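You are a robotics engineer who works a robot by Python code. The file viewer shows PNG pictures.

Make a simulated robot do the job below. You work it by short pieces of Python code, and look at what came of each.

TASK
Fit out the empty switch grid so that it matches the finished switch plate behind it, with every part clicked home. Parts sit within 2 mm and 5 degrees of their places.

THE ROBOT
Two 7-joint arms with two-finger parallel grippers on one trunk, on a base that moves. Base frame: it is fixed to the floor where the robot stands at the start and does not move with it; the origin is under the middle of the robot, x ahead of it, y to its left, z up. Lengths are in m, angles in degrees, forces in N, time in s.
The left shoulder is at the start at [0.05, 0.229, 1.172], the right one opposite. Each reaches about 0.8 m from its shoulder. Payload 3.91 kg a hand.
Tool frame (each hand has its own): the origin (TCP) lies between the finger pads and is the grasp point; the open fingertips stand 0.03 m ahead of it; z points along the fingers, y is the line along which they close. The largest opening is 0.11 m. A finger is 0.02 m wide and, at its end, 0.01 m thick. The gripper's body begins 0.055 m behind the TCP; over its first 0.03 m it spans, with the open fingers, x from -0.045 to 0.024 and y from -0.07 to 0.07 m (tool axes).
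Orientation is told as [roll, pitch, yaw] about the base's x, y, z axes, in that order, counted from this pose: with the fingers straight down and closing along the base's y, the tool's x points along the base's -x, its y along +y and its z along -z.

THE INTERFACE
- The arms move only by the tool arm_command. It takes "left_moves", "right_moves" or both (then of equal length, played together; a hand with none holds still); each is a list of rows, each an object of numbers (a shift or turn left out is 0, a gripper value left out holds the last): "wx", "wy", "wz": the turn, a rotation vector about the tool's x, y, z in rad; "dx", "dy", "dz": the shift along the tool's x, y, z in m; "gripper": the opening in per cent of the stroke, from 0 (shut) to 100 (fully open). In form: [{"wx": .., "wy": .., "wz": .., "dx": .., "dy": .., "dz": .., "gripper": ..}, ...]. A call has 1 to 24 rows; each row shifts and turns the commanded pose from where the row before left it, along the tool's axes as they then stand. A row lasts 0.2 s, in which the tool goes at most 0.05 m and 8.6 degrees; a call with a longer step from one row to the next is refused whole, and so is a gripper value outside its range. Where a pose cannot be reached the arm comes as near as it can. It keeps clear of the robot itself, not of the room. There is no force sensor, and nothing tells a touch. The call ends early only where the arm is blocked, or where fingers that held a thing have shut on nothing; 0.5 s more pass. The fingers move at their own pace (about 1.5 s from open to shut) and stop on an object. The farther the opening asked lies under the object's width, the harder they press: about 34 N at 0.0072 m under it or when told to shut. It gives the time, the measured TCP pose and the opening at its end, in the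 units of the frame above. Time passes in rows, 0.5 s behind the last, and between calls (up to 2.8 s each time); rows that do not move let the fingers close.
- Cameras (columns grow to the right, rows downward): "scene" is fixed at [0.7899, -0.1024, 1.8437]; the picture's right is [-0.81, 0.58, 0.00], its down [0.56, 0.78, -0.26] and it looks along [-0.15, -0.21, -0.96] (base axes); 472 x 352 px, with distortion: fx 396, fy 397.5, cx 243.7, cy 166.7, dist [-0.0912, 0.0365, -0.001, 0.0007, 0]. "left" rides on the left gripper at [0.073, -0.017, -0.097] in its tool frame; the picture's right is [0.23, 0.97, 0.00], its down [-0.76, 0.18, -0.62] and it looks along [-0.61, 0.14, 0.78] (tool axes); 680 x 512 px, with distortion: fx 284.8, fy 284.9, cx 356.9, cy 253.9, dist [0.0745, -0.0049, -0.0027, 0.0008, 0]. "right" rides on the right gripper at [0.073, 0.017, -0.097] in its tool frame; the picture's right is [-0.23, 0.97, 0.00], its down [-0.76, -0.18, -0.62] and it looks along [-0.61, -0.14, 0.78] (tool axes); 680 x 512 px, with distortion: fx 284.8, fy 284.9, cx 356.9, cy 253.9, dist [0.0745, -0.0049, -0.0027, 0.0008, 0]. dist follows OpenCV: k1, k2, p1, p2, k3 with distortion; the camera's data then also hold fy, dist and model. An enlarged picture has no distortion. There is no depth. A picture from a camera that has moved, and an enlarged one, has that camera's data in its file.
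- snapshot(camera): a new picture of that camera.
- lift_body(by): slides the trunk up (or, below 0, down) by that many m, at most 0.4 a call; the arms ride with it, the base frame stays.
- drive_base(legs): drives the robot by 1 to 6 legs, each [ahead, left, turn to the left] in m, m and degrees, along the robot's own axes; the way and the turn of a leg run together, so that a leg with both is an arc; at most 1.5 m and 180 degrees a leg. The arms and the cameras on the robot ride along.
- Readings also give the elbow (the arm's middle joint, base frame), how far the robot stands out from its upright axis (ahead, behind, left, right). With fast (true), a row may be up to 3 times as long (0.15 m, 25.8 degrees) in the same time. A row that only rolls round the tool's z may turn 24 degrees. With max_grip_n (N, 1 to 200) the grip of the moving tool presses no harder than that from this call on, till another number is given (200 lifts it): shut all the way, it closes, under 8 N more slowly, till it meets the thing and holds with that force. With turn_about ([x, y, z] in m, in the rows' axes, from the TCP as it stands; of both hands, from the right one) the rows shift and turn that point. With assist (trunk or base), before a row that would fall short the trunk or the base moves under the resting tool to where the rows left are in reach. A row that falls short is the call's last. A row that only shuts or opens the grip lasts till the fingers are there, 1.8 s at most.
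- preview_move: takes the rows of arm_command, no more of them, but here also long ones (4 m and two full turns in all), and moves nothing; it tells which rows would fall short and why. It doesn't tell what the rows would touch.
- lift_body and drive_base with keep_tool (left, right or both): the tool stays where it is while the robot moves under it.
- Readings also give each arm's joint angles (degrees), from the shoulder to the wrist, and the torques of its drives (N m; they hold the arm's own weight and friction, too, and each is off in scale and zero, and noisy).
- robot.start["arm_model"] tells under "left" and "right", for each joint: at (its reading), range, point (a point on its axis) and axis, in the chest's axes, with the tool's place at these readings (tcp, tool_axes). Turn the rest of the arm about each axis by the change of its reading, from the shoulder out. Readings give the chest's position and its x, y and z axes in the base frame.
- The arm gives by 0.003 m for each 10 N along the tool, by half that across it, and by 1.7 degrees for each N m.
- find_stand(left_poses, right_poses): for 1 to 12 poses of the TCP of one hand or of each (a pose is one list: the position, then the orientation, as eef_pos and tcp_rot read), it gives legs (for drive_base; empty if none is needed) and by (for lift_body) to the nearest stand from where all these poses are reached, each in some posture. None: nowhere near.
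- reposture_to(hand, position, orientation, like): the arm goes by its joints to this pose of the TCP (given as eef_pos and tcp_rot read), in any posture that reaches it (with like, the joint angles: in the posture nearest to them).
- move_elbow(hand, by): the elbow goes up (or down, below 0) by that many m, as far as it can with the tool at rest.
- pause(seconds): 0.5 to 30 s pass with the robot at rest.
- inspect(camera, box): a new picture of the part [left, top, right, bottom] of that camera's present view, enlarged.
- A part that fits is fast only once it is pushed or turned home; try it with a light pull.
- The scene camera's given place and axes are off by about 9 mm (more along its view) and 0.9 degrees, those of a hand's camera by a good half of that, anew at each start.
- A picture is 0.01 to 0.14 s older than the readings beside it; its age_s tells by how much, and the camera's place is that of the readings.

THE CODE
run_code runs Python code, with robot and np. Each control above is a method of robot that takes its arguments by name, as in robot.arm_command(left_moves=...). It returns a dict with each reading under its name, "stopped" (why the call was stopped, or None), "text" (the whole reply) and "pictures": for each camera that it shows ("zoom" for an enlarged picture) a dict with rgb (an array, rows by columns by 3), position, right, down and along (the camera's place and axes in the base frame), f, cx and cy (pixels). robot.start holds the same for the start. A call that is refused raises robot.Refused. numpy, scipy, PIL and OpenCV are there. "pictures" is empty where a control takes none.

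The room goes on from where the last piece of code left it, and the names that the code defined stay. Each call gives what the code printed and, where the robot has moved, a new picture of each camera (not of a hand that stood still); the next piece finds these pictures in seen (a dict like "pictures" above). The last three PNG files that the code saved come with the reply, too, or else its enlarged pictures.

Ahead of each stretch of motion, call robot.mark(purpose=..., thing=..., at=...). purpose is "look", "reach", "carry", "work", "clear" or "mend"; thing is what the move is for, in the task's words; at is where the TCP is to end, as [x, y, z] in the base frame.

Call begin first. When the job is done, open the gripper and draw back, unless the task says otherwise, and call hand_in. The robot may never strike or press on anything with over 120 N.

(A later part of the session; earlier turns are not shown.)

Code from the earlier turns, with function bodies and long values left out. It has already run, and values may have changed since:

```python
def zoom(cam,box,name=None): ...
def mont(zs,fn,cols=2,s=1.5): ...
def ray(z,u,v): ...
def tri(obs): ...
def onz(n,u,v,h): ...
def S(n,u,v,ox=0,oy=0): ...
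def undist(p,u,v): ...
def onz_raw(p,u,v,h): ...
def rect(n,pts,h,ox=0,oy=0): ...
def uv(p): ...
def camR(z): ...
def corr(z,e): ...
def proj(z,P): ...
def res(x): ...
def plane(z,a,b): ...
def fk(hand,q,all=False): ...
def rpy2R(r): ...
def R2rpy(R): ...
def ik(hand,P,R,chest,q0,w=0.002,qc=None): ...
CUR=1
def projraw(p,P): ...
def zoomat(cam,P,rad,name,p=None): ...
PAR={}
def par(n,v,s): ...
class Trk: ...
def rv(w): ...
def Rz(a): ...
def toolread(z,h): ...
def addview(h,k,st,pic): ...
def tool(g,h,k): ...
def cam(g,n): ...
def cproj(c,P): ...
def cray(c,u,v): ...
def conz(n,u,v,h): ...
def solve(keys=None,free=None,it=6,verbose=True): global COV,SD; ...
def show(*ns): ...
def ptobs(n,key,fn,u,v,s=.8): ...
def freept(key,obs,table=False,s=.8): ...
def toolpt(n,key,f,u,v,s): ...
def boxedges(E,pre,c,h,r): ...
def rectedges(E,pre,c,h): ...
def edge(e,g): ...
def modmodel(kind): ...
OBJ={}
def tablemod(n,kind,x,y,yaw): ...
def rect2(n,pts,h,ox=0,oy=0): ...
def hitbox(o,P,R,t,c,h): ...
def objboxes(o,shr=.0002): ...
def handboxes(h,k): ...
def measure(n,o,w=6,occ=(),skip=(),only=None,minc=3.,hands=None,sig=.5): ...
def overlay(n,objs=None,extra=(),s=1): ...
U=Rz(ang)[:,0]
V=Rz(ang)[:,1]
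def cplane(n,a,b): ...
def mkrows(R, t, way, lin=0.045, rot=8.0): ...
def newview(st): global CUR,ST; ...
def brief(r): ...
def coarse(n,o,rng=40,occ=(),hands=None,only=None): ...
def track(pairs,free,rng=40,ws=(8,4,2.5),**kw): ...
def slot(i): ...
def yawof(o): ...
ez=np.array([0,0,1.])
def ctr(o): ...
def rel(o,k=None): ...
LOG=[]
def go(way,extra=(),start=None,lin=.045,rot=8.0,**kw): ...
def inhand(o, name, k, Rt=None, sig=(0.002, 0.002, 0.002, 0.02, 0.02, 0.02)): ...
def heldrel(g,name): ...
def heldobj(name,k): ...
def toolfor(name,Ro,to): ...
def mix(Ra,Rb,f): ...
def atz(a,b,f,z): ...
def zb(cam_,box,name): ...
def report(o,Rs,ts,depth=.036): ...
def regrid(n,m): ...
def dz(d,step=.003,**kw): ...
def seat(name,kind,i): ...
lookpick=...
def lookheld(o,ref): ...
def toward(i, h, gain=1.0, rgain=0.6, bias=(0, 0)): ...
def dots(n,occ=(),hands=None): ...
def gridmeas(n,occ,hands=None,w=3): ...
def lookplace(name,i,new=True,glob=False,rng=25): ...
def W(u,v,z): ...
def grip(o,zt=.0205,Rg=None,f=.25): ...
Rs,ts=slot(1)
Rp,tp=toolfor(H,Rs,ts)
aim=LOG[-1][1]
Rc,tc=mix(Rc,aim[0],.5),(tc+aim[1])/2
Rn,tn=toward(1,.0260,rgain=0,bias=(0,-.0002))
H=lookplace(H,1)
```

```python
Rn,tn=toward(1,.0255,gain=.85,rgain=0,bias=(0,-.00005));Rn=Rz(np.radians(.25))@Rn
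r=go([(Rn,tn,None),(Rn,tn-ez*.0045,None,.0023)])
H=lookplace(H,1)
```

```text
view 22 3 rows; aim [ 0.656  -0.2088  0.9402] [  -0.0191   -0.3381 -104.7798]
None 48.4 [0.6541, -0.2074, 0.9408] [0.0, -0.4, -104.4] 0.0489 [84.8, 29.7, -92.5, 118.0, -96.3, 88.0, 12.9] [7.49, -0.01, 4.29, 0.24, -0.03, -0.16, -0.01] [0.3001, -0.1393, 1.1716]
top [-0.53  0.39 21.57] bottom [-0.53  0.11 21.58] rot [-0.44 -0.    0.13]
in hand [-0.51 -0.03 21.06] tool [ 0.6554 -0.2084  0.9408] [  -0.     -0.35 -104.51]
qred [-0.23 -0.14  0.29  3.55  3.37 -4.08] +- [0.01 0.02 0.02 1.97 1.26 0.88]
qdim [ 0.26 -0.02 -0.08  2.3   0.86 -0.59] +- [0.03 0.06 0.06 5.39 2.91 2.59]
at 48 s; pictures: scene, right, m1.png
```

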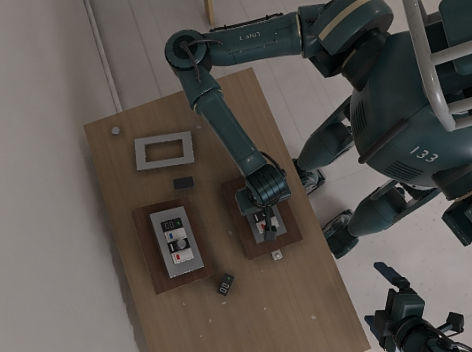

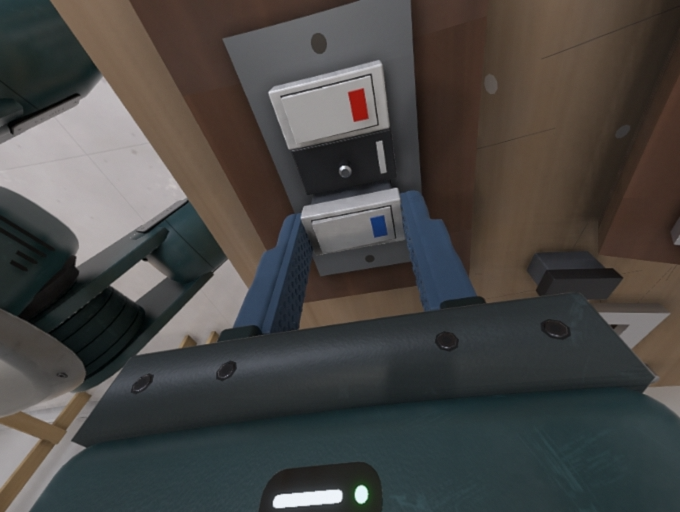

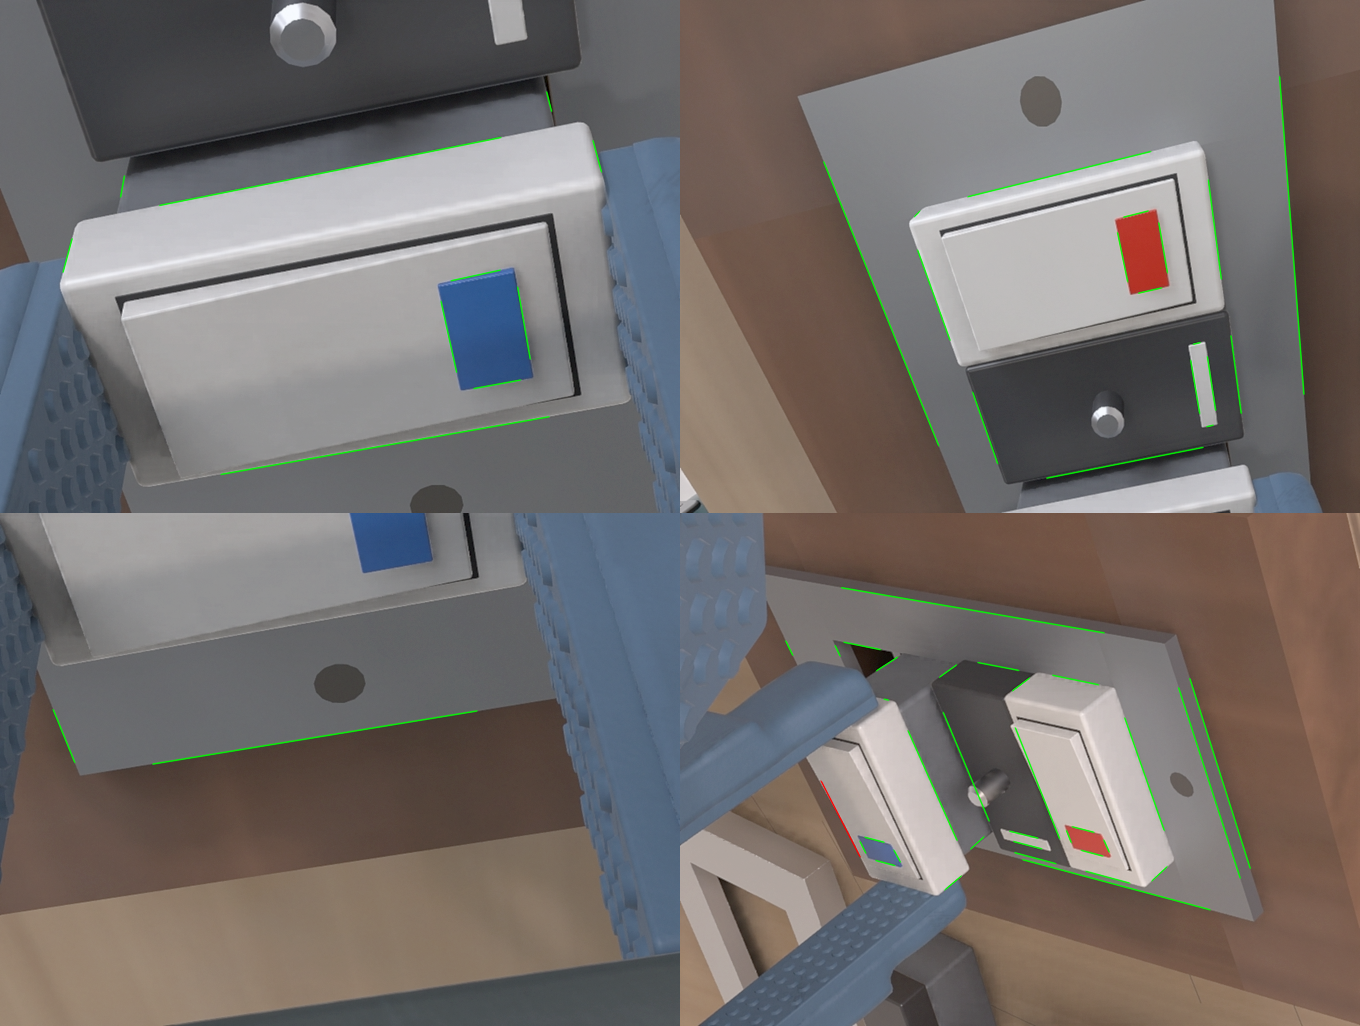

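```python
Rc,tc=tool(PAR,'r',CUR);Rs,ts=slot(1);Rp,tp=toolfor(H,Rs,ts)
robot.mark(purpose='work',thing='blue rocker switch (click home)',at=tp.tolist())
r=go([(Rc,tc+W(.00025,-.0005,-.004),None,.006),(Rc,tc+W(.00025,-.0005,-.0245),None,.0045)])
H=lookplace(H,1)
```

```text
view 23 6 rows; aim [ 0.6555 -0.209   0.9163] [  -0.0015   -0.3506 -104.5143]
None 50.0 [0.6569, -0.2094, 0.919] [0.0, 0.0, -104.5] 0.0489 [83.0, 29.9, -95.0, 117.4, -99.4, 85.3, 12.6] [5.58, 0.53, 2.29, 0.43, -0.03, 0.2, 0.02] [0.3003, -0.1392, 1.1716]
top [ 0.04 -0.1   0.29] bottom [ 0.07 -0.2   0.29] rot [-0.15 -0.05  0.13]
in hand [-0.57 -0.04 21.12] tool [ 0.6558 -0.2091  0.9195] [   0.07    0.04 -104.51]
qred [-0.23 -0.14  0.3   3.57  3.26 -3.99] +- [0.01 0.02 0.02 1.84 1.18 0.82]
qdim [ 0.26 -0.01 -0.08  1.86  0.67 -0.75] +- [0.02 0.06 0.05 4.69 2.45 2.34]
at 50 s; pictures: scene, right, m1.png
```

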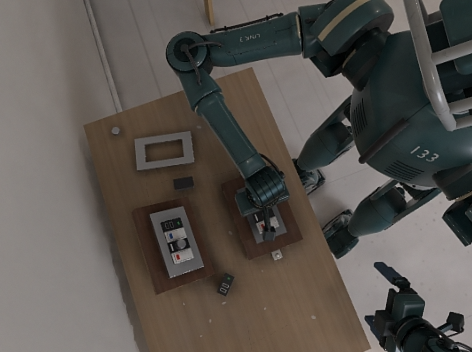

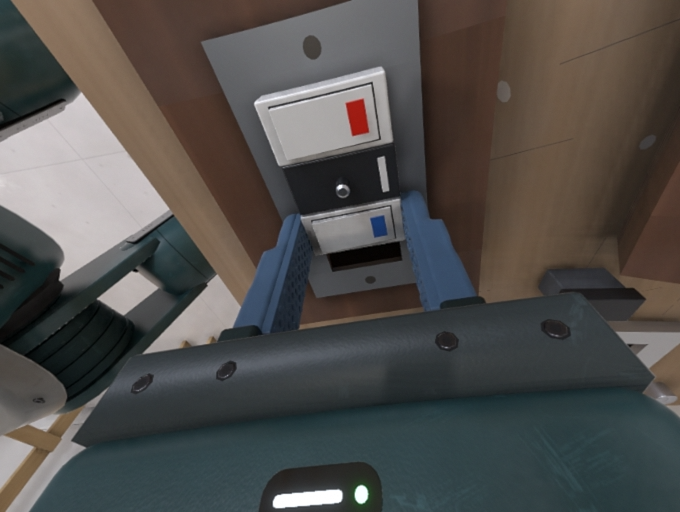

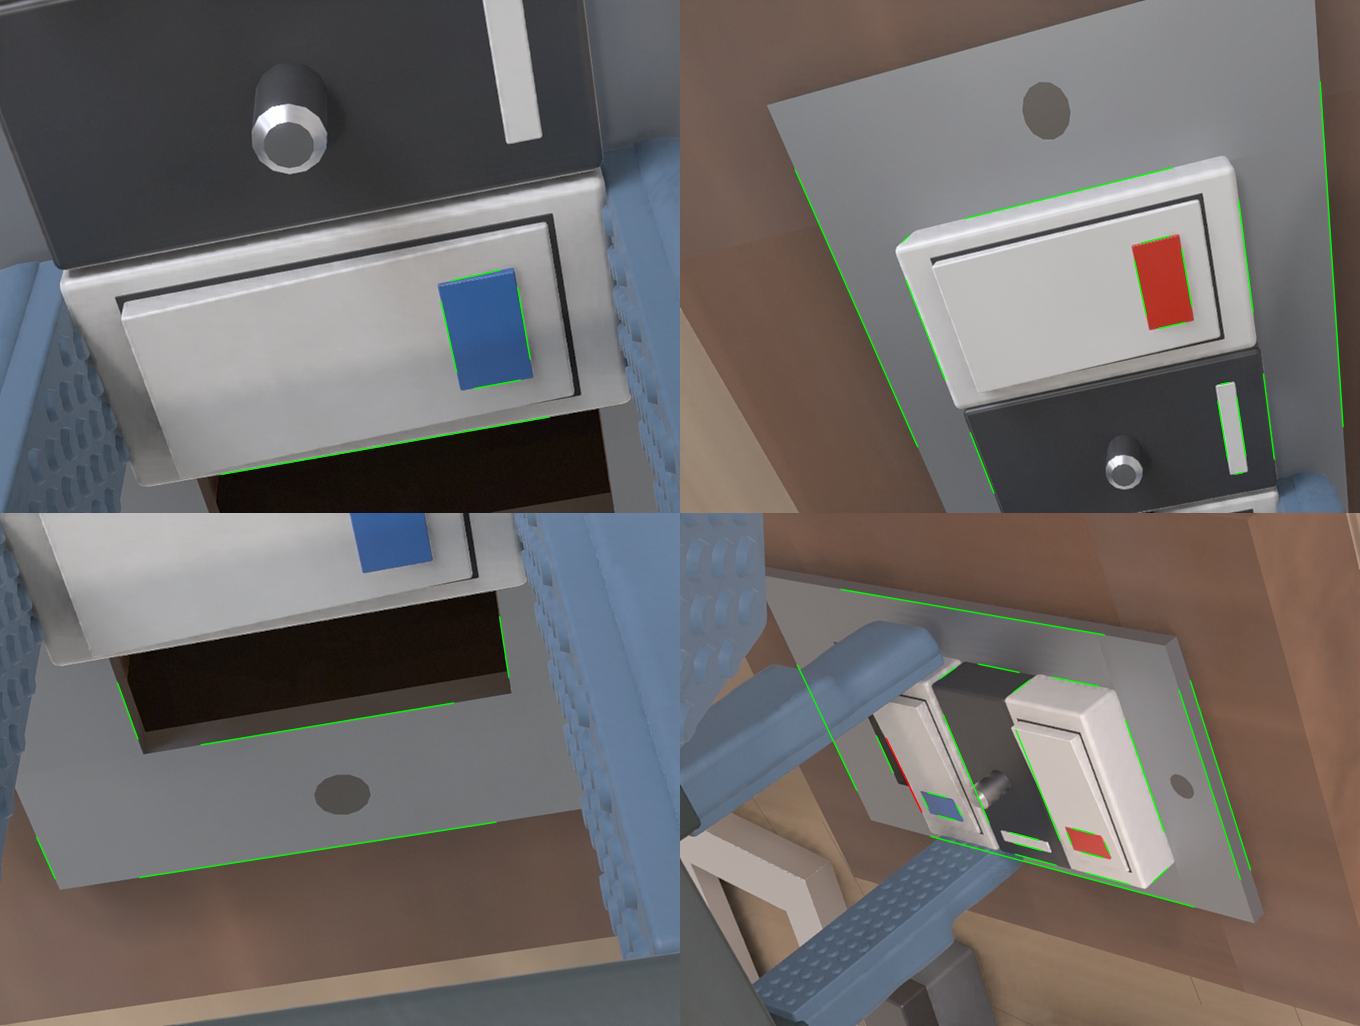

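```python
r=dz([-.009,0,0,.0122+.0037],step=.004)
H=lookplace(H,1)
```

```text
view 24 9 rows; aim [ 0.6558 -0.2091  0.9264] [   0.0729    0.0362 -104.512 ]
None 52.0 [0.657, -0.2093, 0.9188] [-0.1, -0.1, -104.5] 0.0489 [83.0, 29.9, -94.9, 117.5, -99.3, 85.5, 12.7] [9.19, 1.37, 5.43, 1.43, 0.32, 0.8, 0.12] [0.3011, -0.1396, 1.1723]
top [0.11 0.01 0.07] bottom [ 0.03 -0.24  0.08] rot [-0.4   0.12  0.2 ]
in hand [-0.57 -0.03 21.07] tool [ 0.6559 -0.209   0.9193] [  -0.03   -0.09 -104.49]
qred [-0.23 -0.14  0.3   3.61  3.23 -3.93] +- [0.01 0.02 0.02 1.74 1.12 0.76]
qdim [ 0.26 -0.   -0.08  1.51  0.58 -0.9 ] +- [0.02 0.05 0.04 4.19 2.14 2.15]
at 52 s; pictures: scene, m1.png
```

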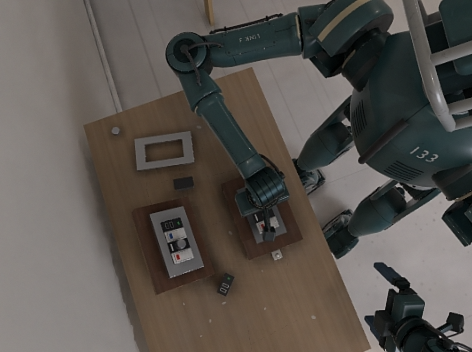

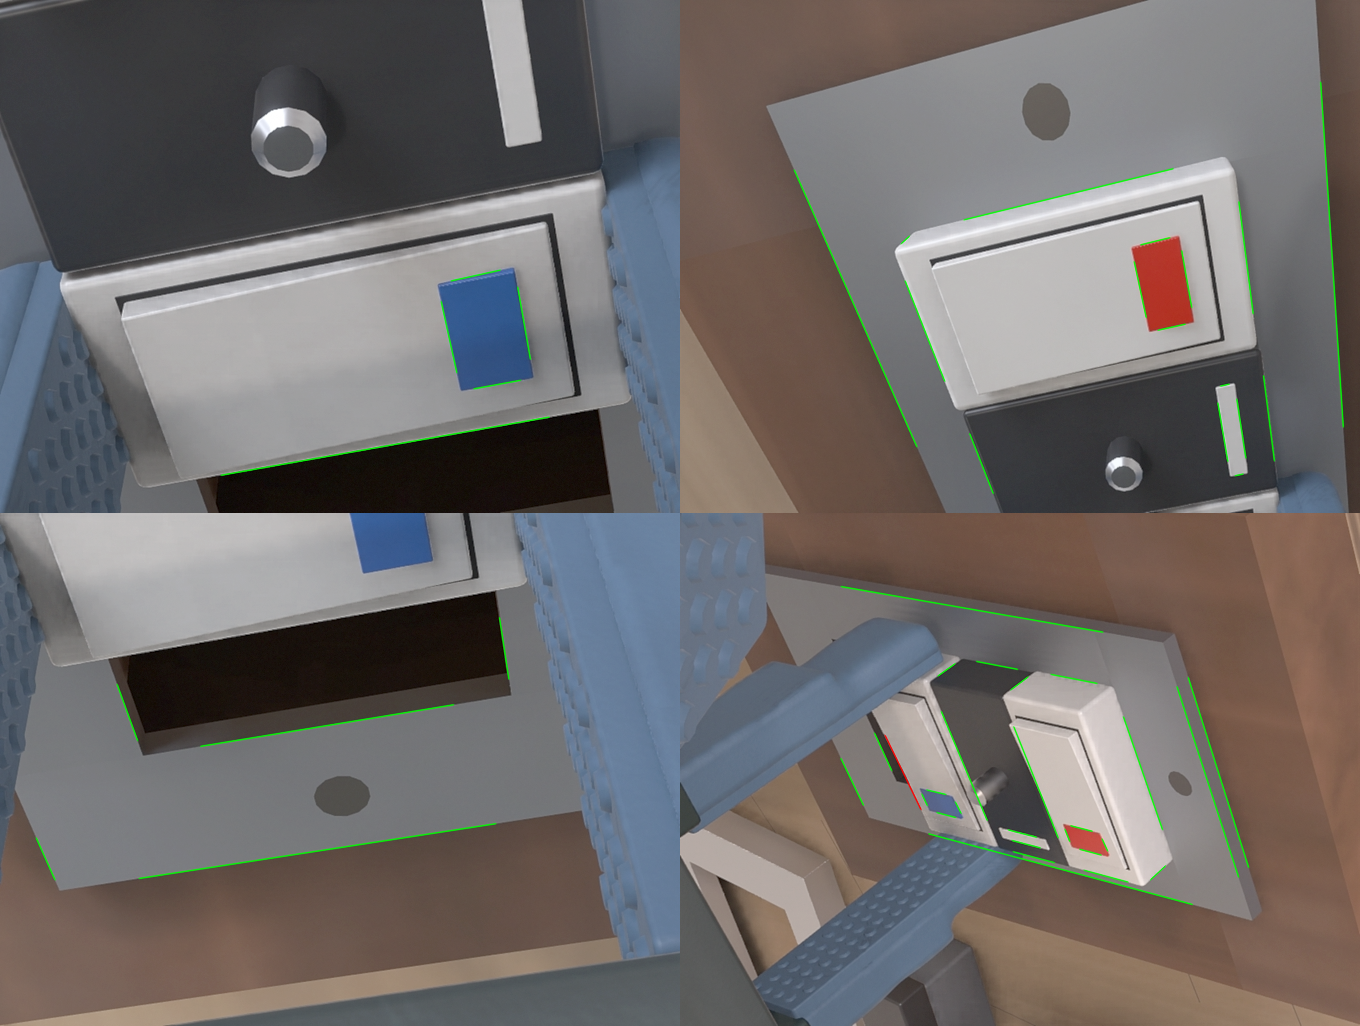

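```python
seat('blue','rocker',1)
Rc,tc=tool(PAR,'r',CUR);tc=tc+ez*.0037
pr=OBJ['usb'][1](PAR)[1];Rg=rpy2R([0,0,yawof('usb')-90])
t1=tc+ez*.028;rows1=[{'gripper':58}]+mkrows(Rc,tc,[(Rc,t1,None)])
way=[(mix(Rc,Rg,.15),atz(t1,pr,.15,.968),None),(mix(Rc,Rg,.9),atz(t1,pr,.9,.965),None),(Rg,pr+ez*.065,None,.02)]
pv=robot.preview_move(right_moves=rows1+mkrows(Rc,t1,way+[(Rg,pr+ez*.02,None)]))['text'];print(pv)
if pv.startswith('every'):
    robot.mark(purpose='clear',thing='blue rocker switch',at=t1.tolist())
    brief(robot.arm_command(right_moves=rows1))
    robot.mark(purpose='reach',thing='USB socket module',at=(pr+ez*.02).tolist())
    r=go(way,start=(Rc,t1))
    lookpick(['usb'])
```

```text
every row is in reach
None 53.1 [0.6548, -0.2095, 0.9522] [-0.1, 0.0, -104.5] 0.0639 [86.0, 30.4, -91.8, 118.7, -94.9, 88.2, 12.8] [8.09, 0.46, 4.44, 0.16, 0.0, 0.04, -0.06] [0.3014, -0.1405, 1.1737]
view 25 8 rows; aim [ 0.8312 -0.1049  0.9411] [  0.       0.     -60.3046]
None 55.1 [0.8314, -0.1078, 0.9398] [-0.4, -0.1, -60.4] 0.0639 [85.8, 0.0, -91.3, 58.3, -92.8, 87.0, -61.3] [10.17, -0.49, 4.04, 0.19, -0.11, -0.11, 0.02] [0.3013, -0.1406, 1.1737]
r25_usb usb (0, 0); N 6 res 42 med 0.23 >3: 0
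rel [ 1.9   0.42 65.07] tool [ 0.8322 -0.1064  0.9411] [ -0.49  -0.1  -60.36]
at 55 s; pictures: scene, right, m1.png
```

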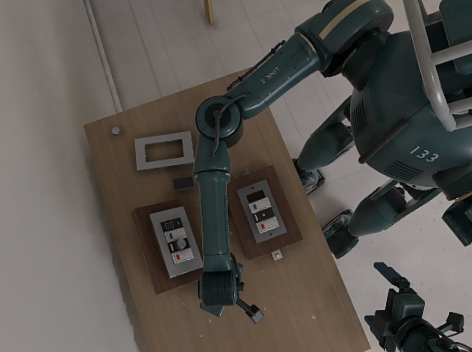

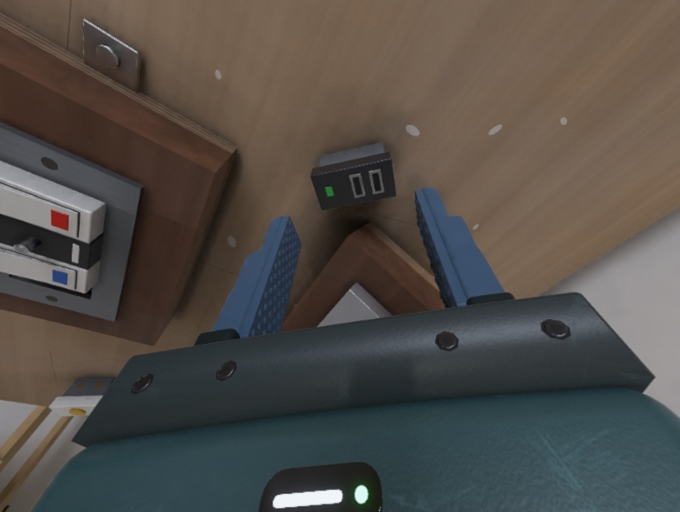

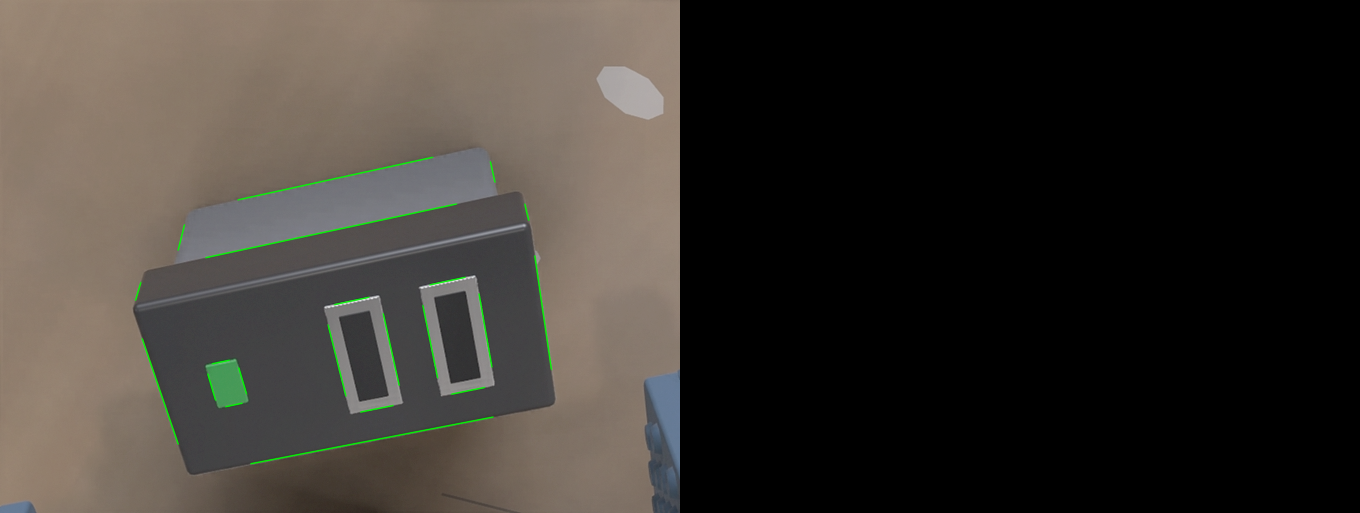

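```python
r=grip('usb',f=.5)
H=lookheld('usb',[])
```

```text
view 26 5 rows; aim [ 0.8312 -0.1049  0.8966] [  0.       0.     -60.3046]
None 57.2 [0.8314, -0.1046, 0.8957] [0.2, 0.1, -60.6] 0.0487 [81.7, -0.5, -93.5, 57.2, -95.3, 82.4, -61.4] [10.58, -0.7, 3.78, 0.39, -0.01, -0.02, 0.01] [0.3014, -0.1406, 1.1737]
r26_held usb0@26 (-5, -9); N 6 res 42 med 0.42 >3: 0
in hand [ 0.33 -0.09 20.54] [ 0.0262  0.175  -0.0424] tool [ 0.8308 -0.1049  0.8958] [  0.2    0.15 -60.52]
at 57 s; pictures: scene, right, m1.png
```

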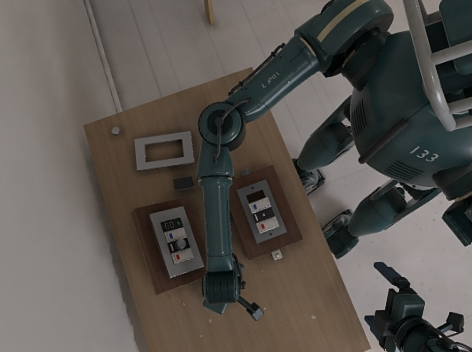

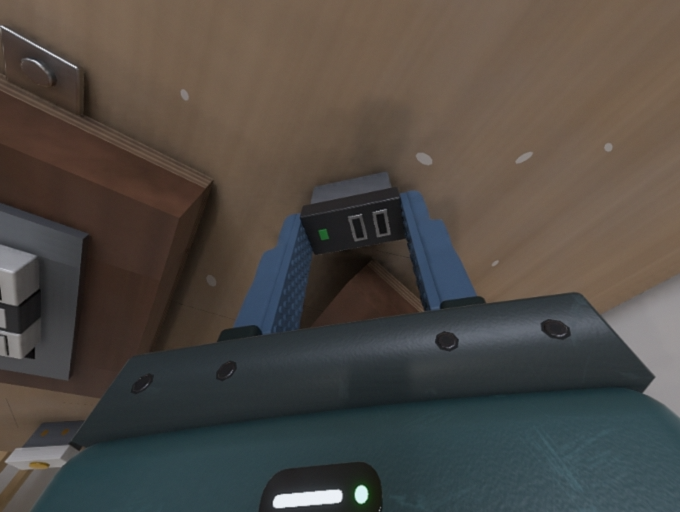

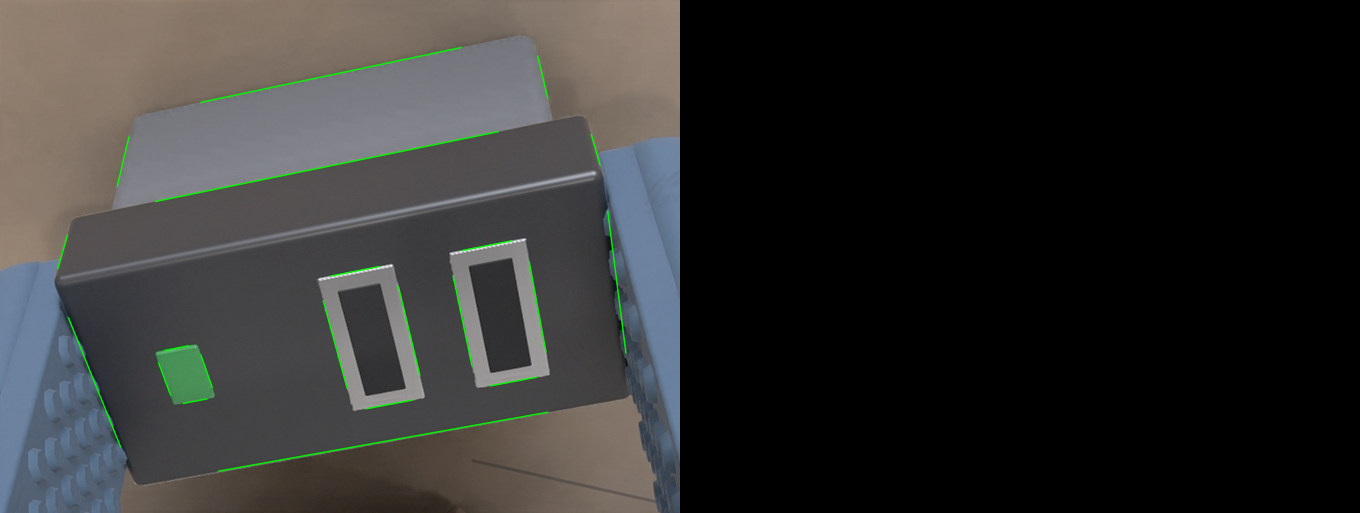

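```python
Rs,ts=slot(0);Rp,tp=toolfor(H,Rs,ts);Rc,tc=tool(PAR,'r',CUR);aim=LOG[-1][1];Rc,tc=mix(Rc,aim[0],.5),(tc+aim[1])/2
robot.mark(purpose='carry',thing='USB socket module',at=tp.tolist())
r=go([(Rc,tc+ez*.03-U*.002,None),(mix(Rc,Rp,.18),atz(tc,tp,.2,.982),None),(mix(Rc,Rp,.92),atz(tc,tp,.95,.982),None),(Rp,tp+ez*.042,None,.013)],start=(Rc,tc),rot=8.4)
H=lookplace(H,0,glob=True)
```

```text
view 27 9 rows; aim [ 0.6492 -0.2344  0.9607] [   0.0263   -0.175  -104.8492]
None 59.4 [0.6488, -0.2349, 0.9598] [0.4, 0.0, -104.8] 0.0487 [87.6, 35.4, -91.8, 122.7, -93.7, 88.5, 12.2] [7.48, 0.26, 4.34, -0.15, -0.03, -0.08, -0.02] [0.2998, -0.1399, 1.1717]
N 624 res 3424 med 0.22 >3: 10
top [-0.12 -0.51 42.09] bottom [-0.05 -0.45 42.09] rot [ 0.09 -0.11  0.02]
in hand [ 0.37 -0.07 20.49] tool [ 0.6489 -0.2348  0.9606] [   0.31   -0.02 -104.82]
qred [-0.24 -0.15  0.3   2.41  2.45 -3.58] +- [0.02 0.03 0.04 1.87 1.24 0.77]
qdim [ 0.26  0.05 -0.05 -0.13  0.25 -2.55] +- [0.02 0.05 0.05 3.99 2.07 1.9 ]
qblue [ 0.11 -0.17  0.06 -1.21  0.58  4.31] +- [0.06 0.1  0.1  6.49 4.39 4.06]
at 59 s; pictures: scene, right, m1.png
```

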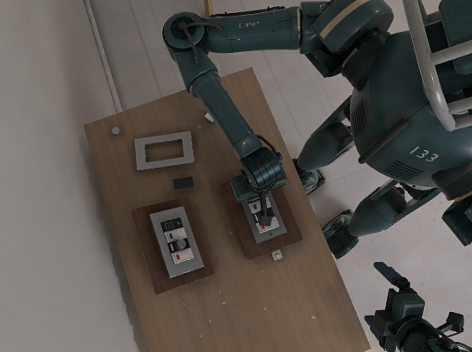

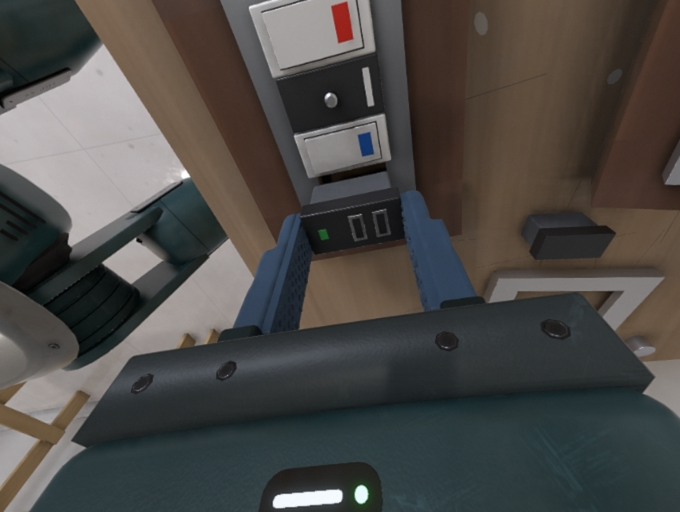

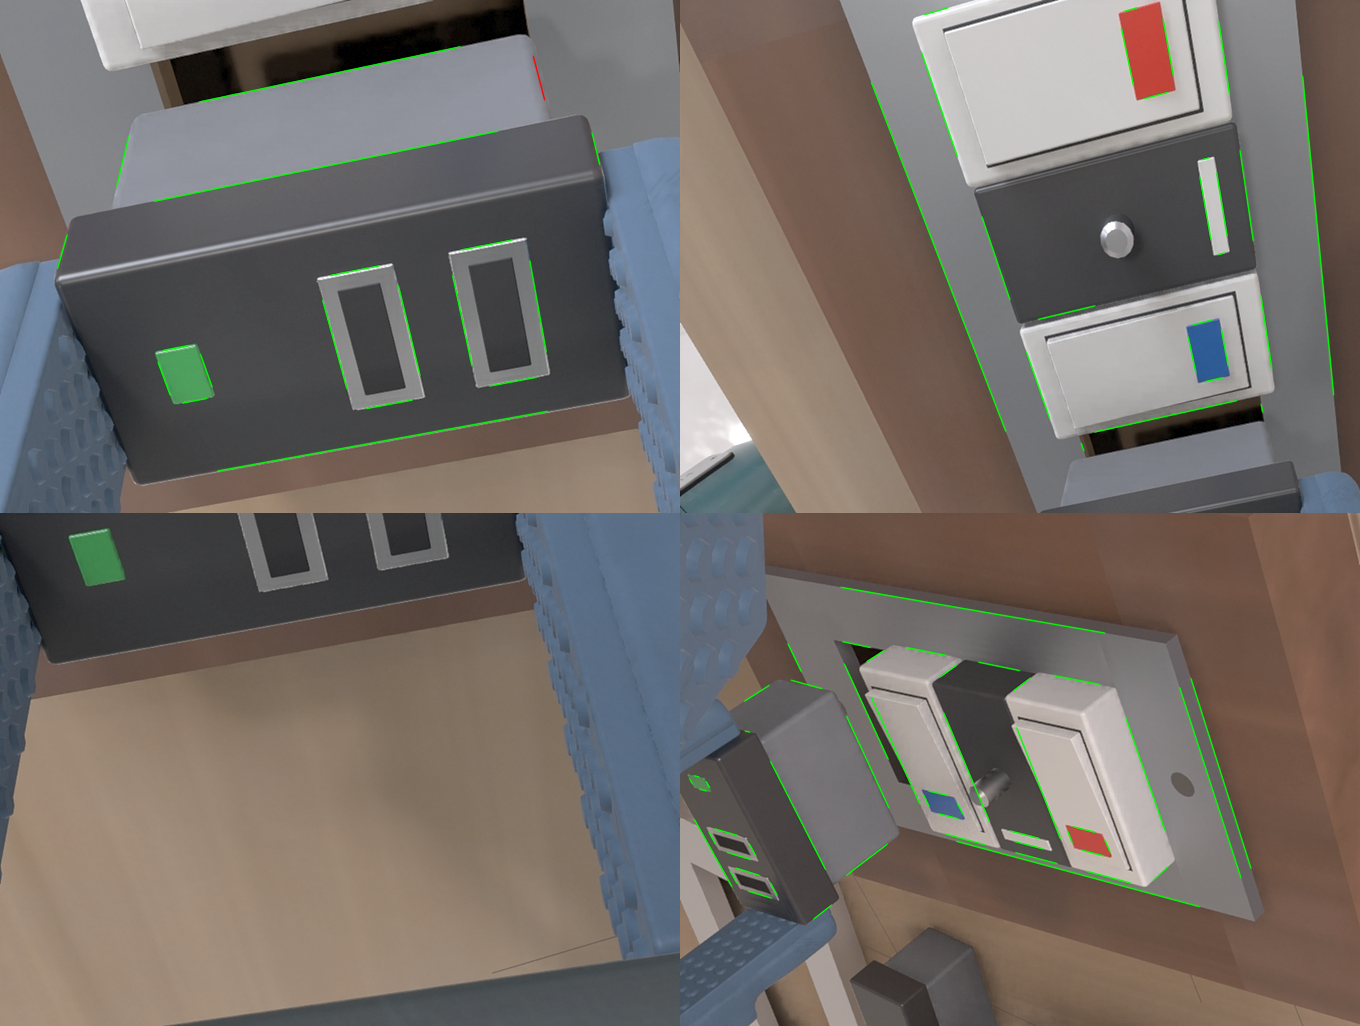

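```python
Rn,tn=toward(0,.0257,gain=.4,rgain=0)
r=go([(Rn,tn+ez*.007,None),(Rn,tn,None,.0036)])
H=lookplace(H,0)
```

```text
view 28 3 rows; aim [ 0.6489 -0.2347  0.9442] [   0.3132   -0.0197 -104.8193]
None 60.3 [0.6484, -0.2349, 0.9427] [0.2, -0.2, -104.8] 0.0487 [85.8, 35.2, -93.3, 122.4, -96.2, 87.2, 12.2] [7.46, 0.05, 4.18, 0.52, -0.14, -0.11, 0.01] [0.3, -0.1397, 1.1717]
top [-0.82 -0.07 25.4 ] bottom [-0.76 -0.02 25.4 ] rot [ 0.09 -0.11  0.04]
in hand [ 0.45 -0.06 20.37] tool [ 0.6483 -0.2343  0.9438] [   0.22   -0.09 -104.8 ]
qred [-0.24 -0.15  0.3   2.51  2.3  -3.47] +- [0.01 0.01 0.02 1.63 1.02 0.69]
qdim [ 0.26  0.08 -0.04 -0.6   0.66 -3.43] +- [0.02 0.04 0.04 3.59 1.77 1.68]
qblue [ 0.1  -0.16  0.06 -0.74  1.07  4.68] +- [0.04 0.06 0.07 5.05 3.2  2.96]
at 60 s; pictures: scene, right, m1.png
```

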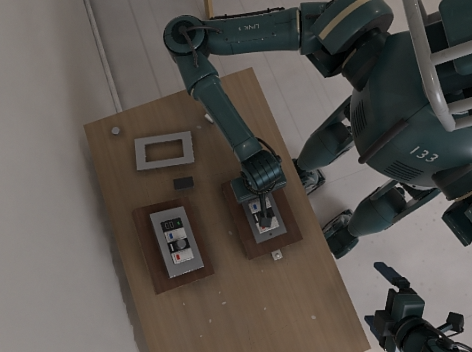

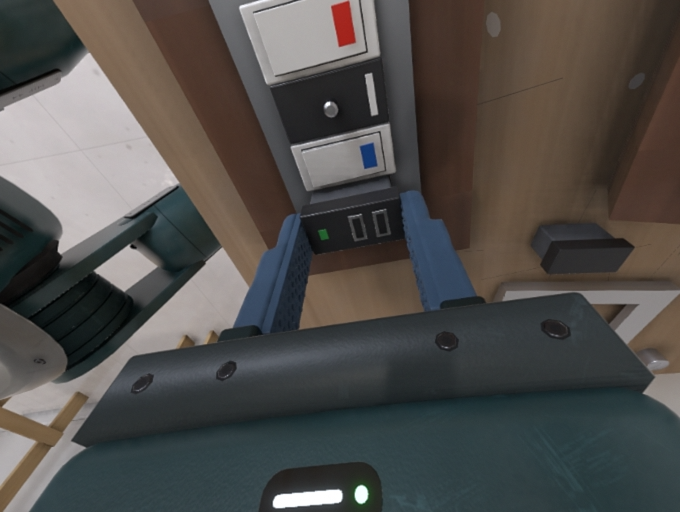

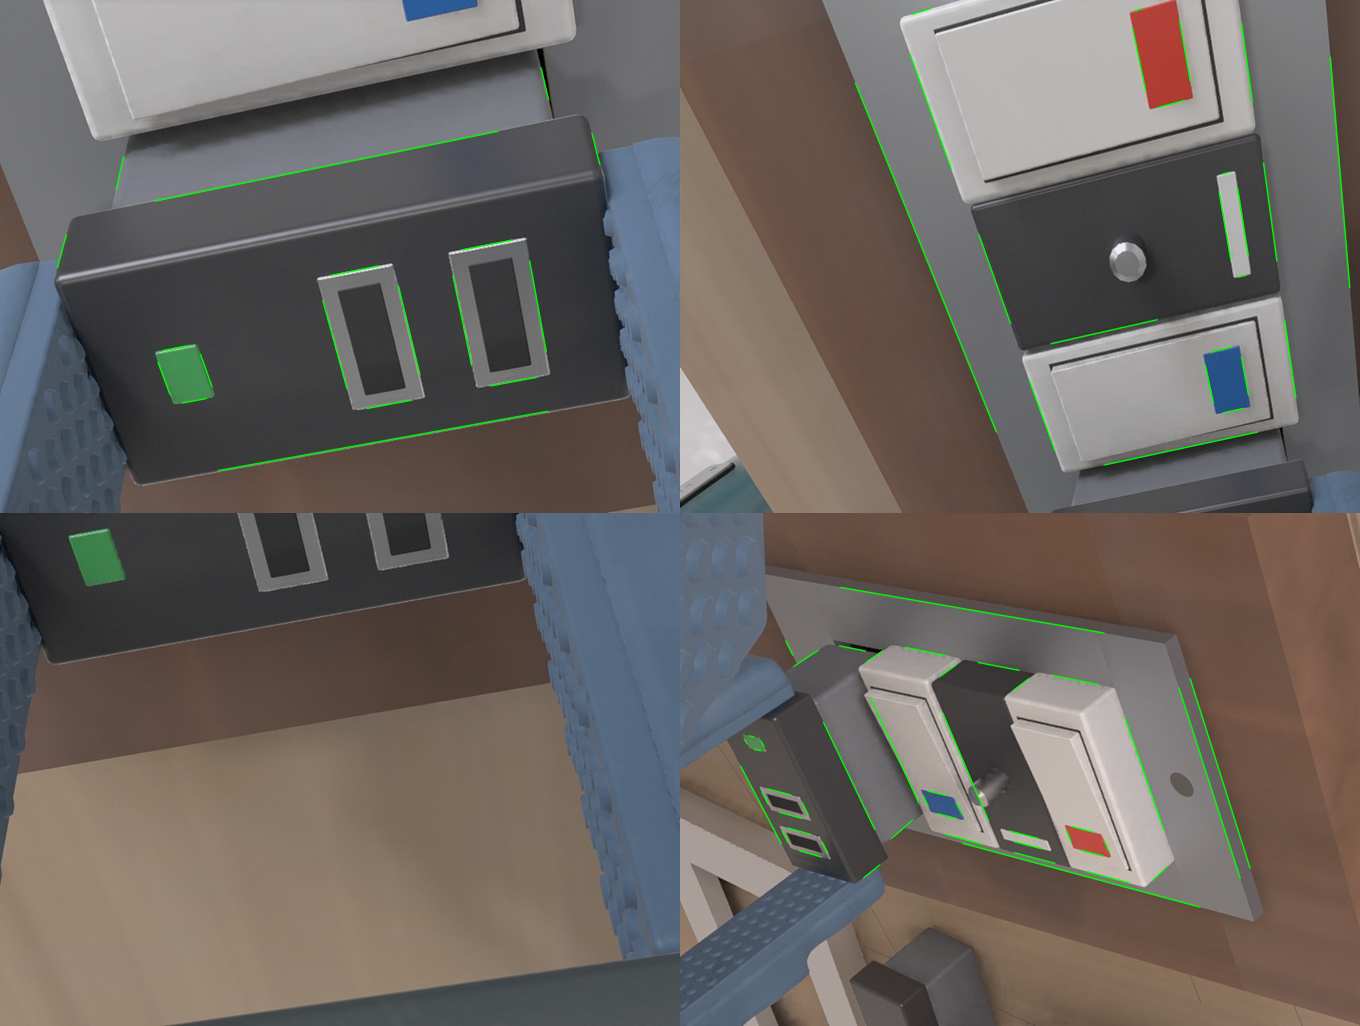

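```python
Rn,tn=toward(0,.025,gain=.7,rgain=0,bias=(0,-.0001))
r=go([(Rn,tn,None),(Rn,tn-ez*.004,None,.0021)])
H=lookplace(H,0)
```

```text
view 29 3 rows; aim [ 0.6488 -0.2345  0.9394] [   0.2167   -0.0852 -104.8008]
None 61.2 [0.6496, -0.2353, 0.9382] [0.5, 0.1, -104.8] 0.0487 [85.3, 35.2, -93.6, 122.2, -97.0, 86.8, 12.0] [7.7, 0.3, 4.13, 0.52, -0.09, -0.11, 0.01] [0.2999, -0.1397, 1.1717]
top [ 0.17 -0.25 20.8 ] bottom [ 0.32 -0.13 20.8 ] rot [ 0.19 -0.25  0.05]
in hand [ 0.44 -0.06 20.39] tool [ 0.6492 -0.2347  0.9392] [   0.39    0.07 -104.78]
qred [-0.24 -0.15  0.3   2.59  2.25 -3.43] +- [0.01 0.01 0.02 1.59 0.98 0.65]
qdim [ 0.26  0.09 -0.03 -0.76  1.03 -4.18] +- [0.01 0.04 0.03 3.35 1.64 1.51]
qblue [ 0.1  -0.16  0.06 -0.67  1.2   4.46] +- [0.03 0.05 0.05 4.26 2.63 2.44]
at 61 s; pictures: scene, right, m1.png
```

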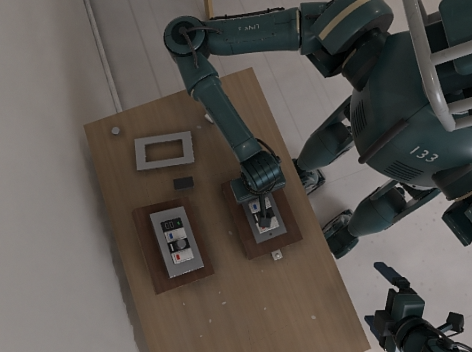

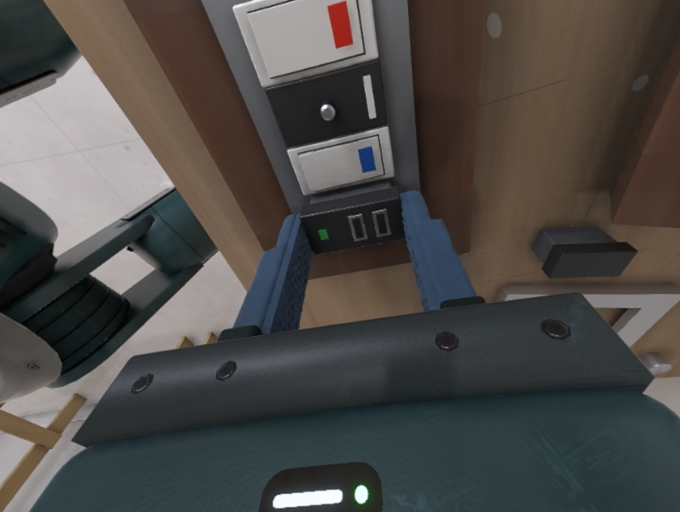

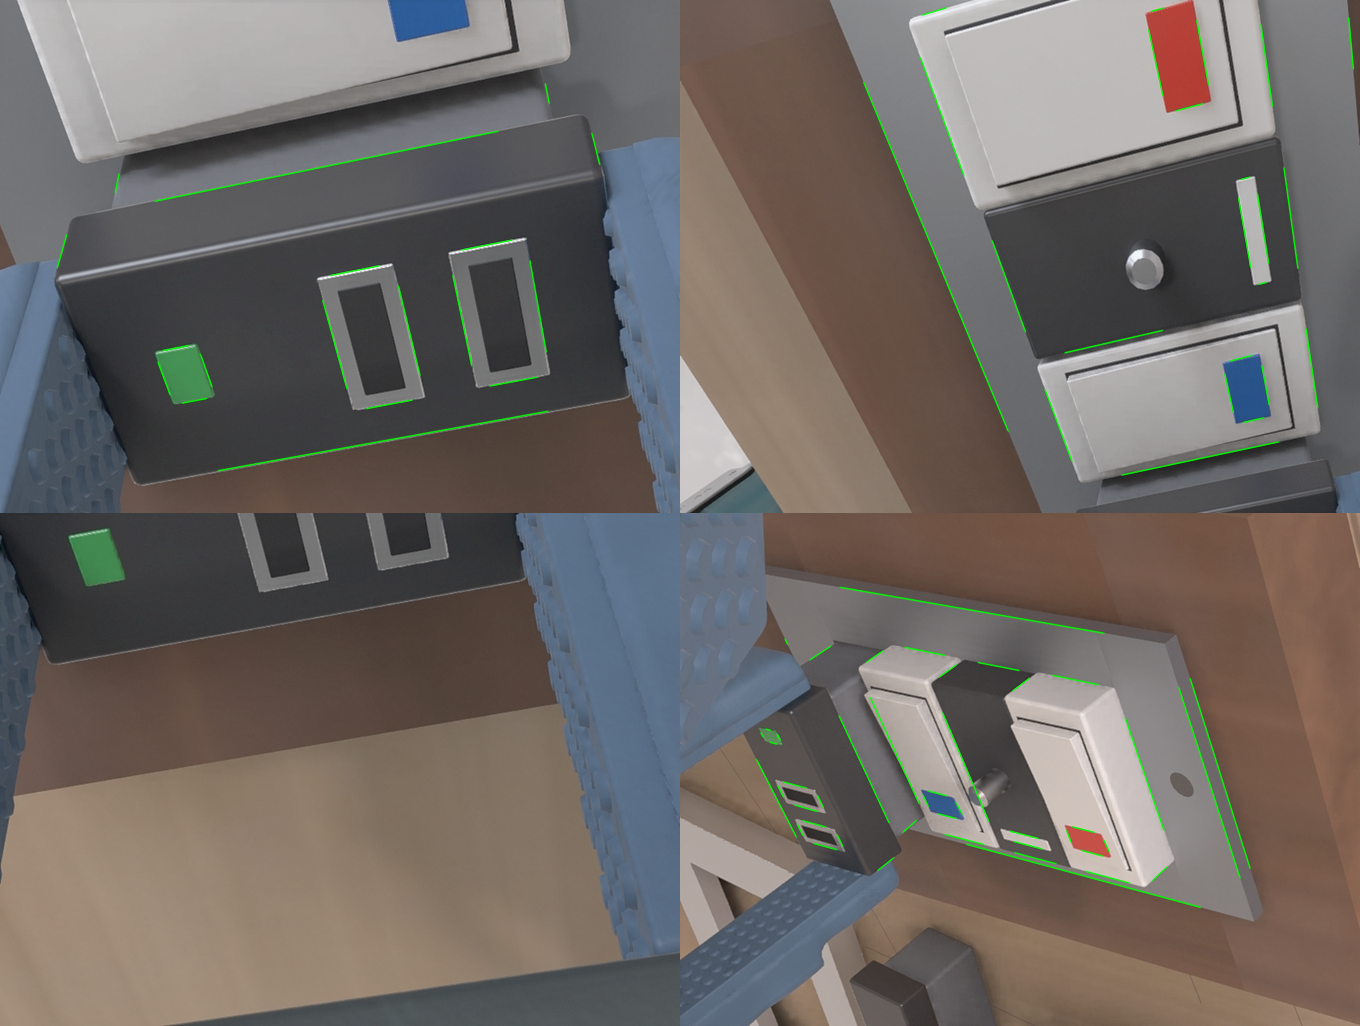

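```python
Rc,tc=tool(PAR,'r',CUR);Rs,ts=slot(0);Rp,tp=toolfor(H,Rs,ts)
robot.mark(purpose='work',thing='USB socket module (click home)',at=tp.tolist())
r=go([(Rc,tc+W(-.0001,0,-.024),None,.0049)])
H=lookplace(H,0)
```

```text
view 30 5 rows; aim [ 0.6491 -0.2347  0.9152] [   0.3884    0.0704 -104.7806]
None 62.6 [0.649, -0.234, 0.9182] [0.6, 0.1, -104.8] 0.0487 [83.1, 35.0, -95.3, 121.5, -100.1, 85.2, 11.9] [5.58, -0.06, 2.64, -0.08, -0.21, -0.48, -0.04] [0.2994, -0.1397, 1.1718]
top [-0.3  -0.02  0.88] bottom [-0.07  0.09  0.88] rot [ 0.18 -0.36  0.08]
in hand [ 0.44 -0.06 20.39] tool [ 0.6487 -0.2344  0.9193] [   0.5     0.04 -104.78]
qred [-0.24 -0.15  0.3   2.67  2.21 -3.44] +- [0.01 0.01 0.02 1.55 0.94 0.61]
qdim [ 0.25  0.11 -0.03 -0.96  0.96 -4.68] +- [0.01 0.03 0.03 3.16 1.54 1.39]
qblue [ 0.1  -0.16  0.06 -1.21  1.59  4.86] +- [0.02 0.04 0.04 3.8  2.28 2.24]
at 63 s; pictures: scene, right, m1.png
```

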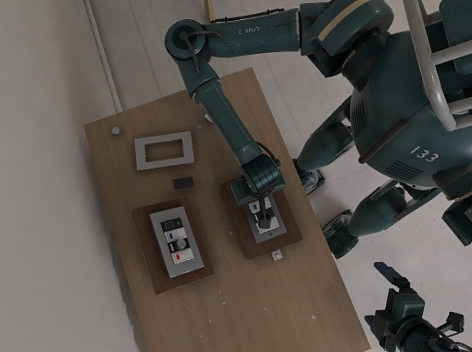

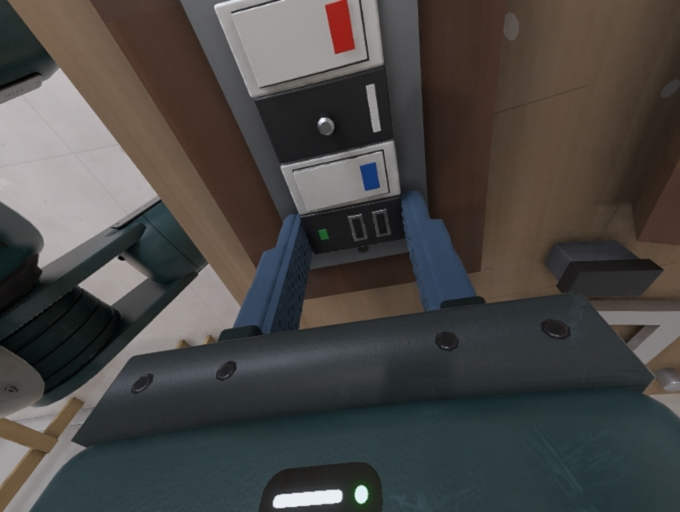

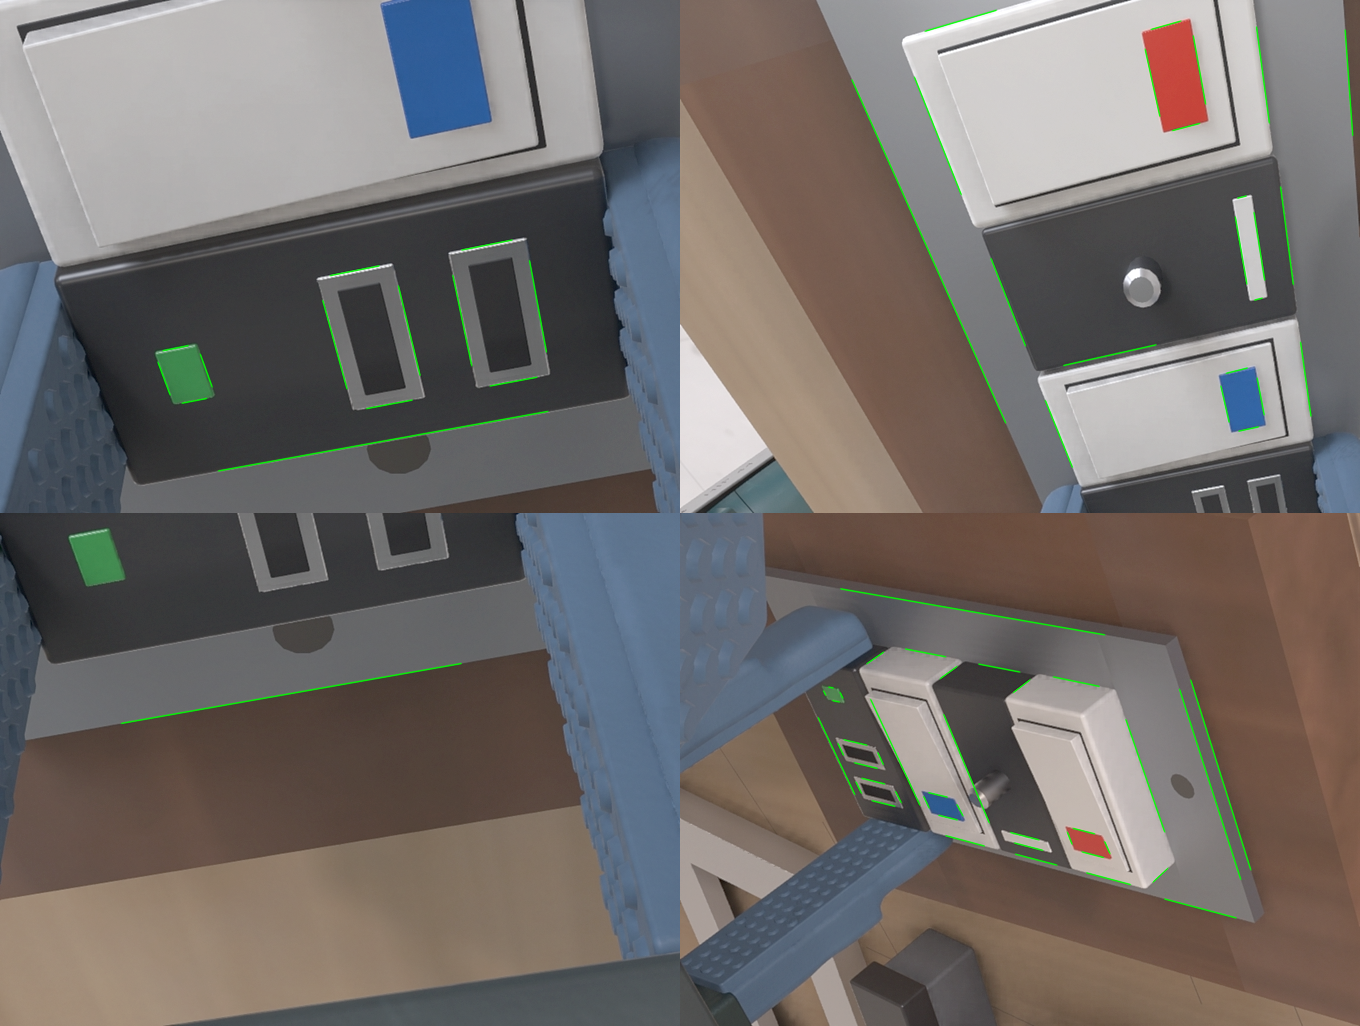

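```python
r=dz([-.009,0,0,.0122+.0037],step=.004)
H=lookplace(H,0)
```

```text
view 31 9 rows; aim [ 0.6487 -0.2344  0.9262] [   0.4972    0.0383 -104.7786]
None 64.7 [0.6492, -0.2341, 0.9177] [0.3, 0.0, -104.8] 0.0487 [83.0, 35.1, -95.2, 121.6, -100.0, 85.3, 11.9] [9.32, 0.66, 6.02, 1.07, 0.13, 0.28, -0.03] [0.3003, -0.1401, 1.1704]
top [-0.15 -0.05  0.26] bottom [-0.1   0.06  0.26] rot [ 0.16 -0.08  0.13]
in hand [ 0.44 -0.05 20.32] tool [ 0.6489 -0.2344  0.9186] [   0.26    0.02 -104.77]
qred [-0.24 -0.15  0.3   2.73  2.24 -3.43] +- [0.01 0.01 0.02 1.51 0.91 0.58]
qdim [ 0.25  0.12 -0.03 -1.02  1.11 -4.99] +- [0.01 0.03 0.03 3.   1.45 1.29]
qblue [ 0.1  -0.16  0.06 -1.48  1.6   5.2 ] +- [0.02 0.04 0.04 3.44 2.03 2.09]
at 65 s; pictures: scene, m1.png
```

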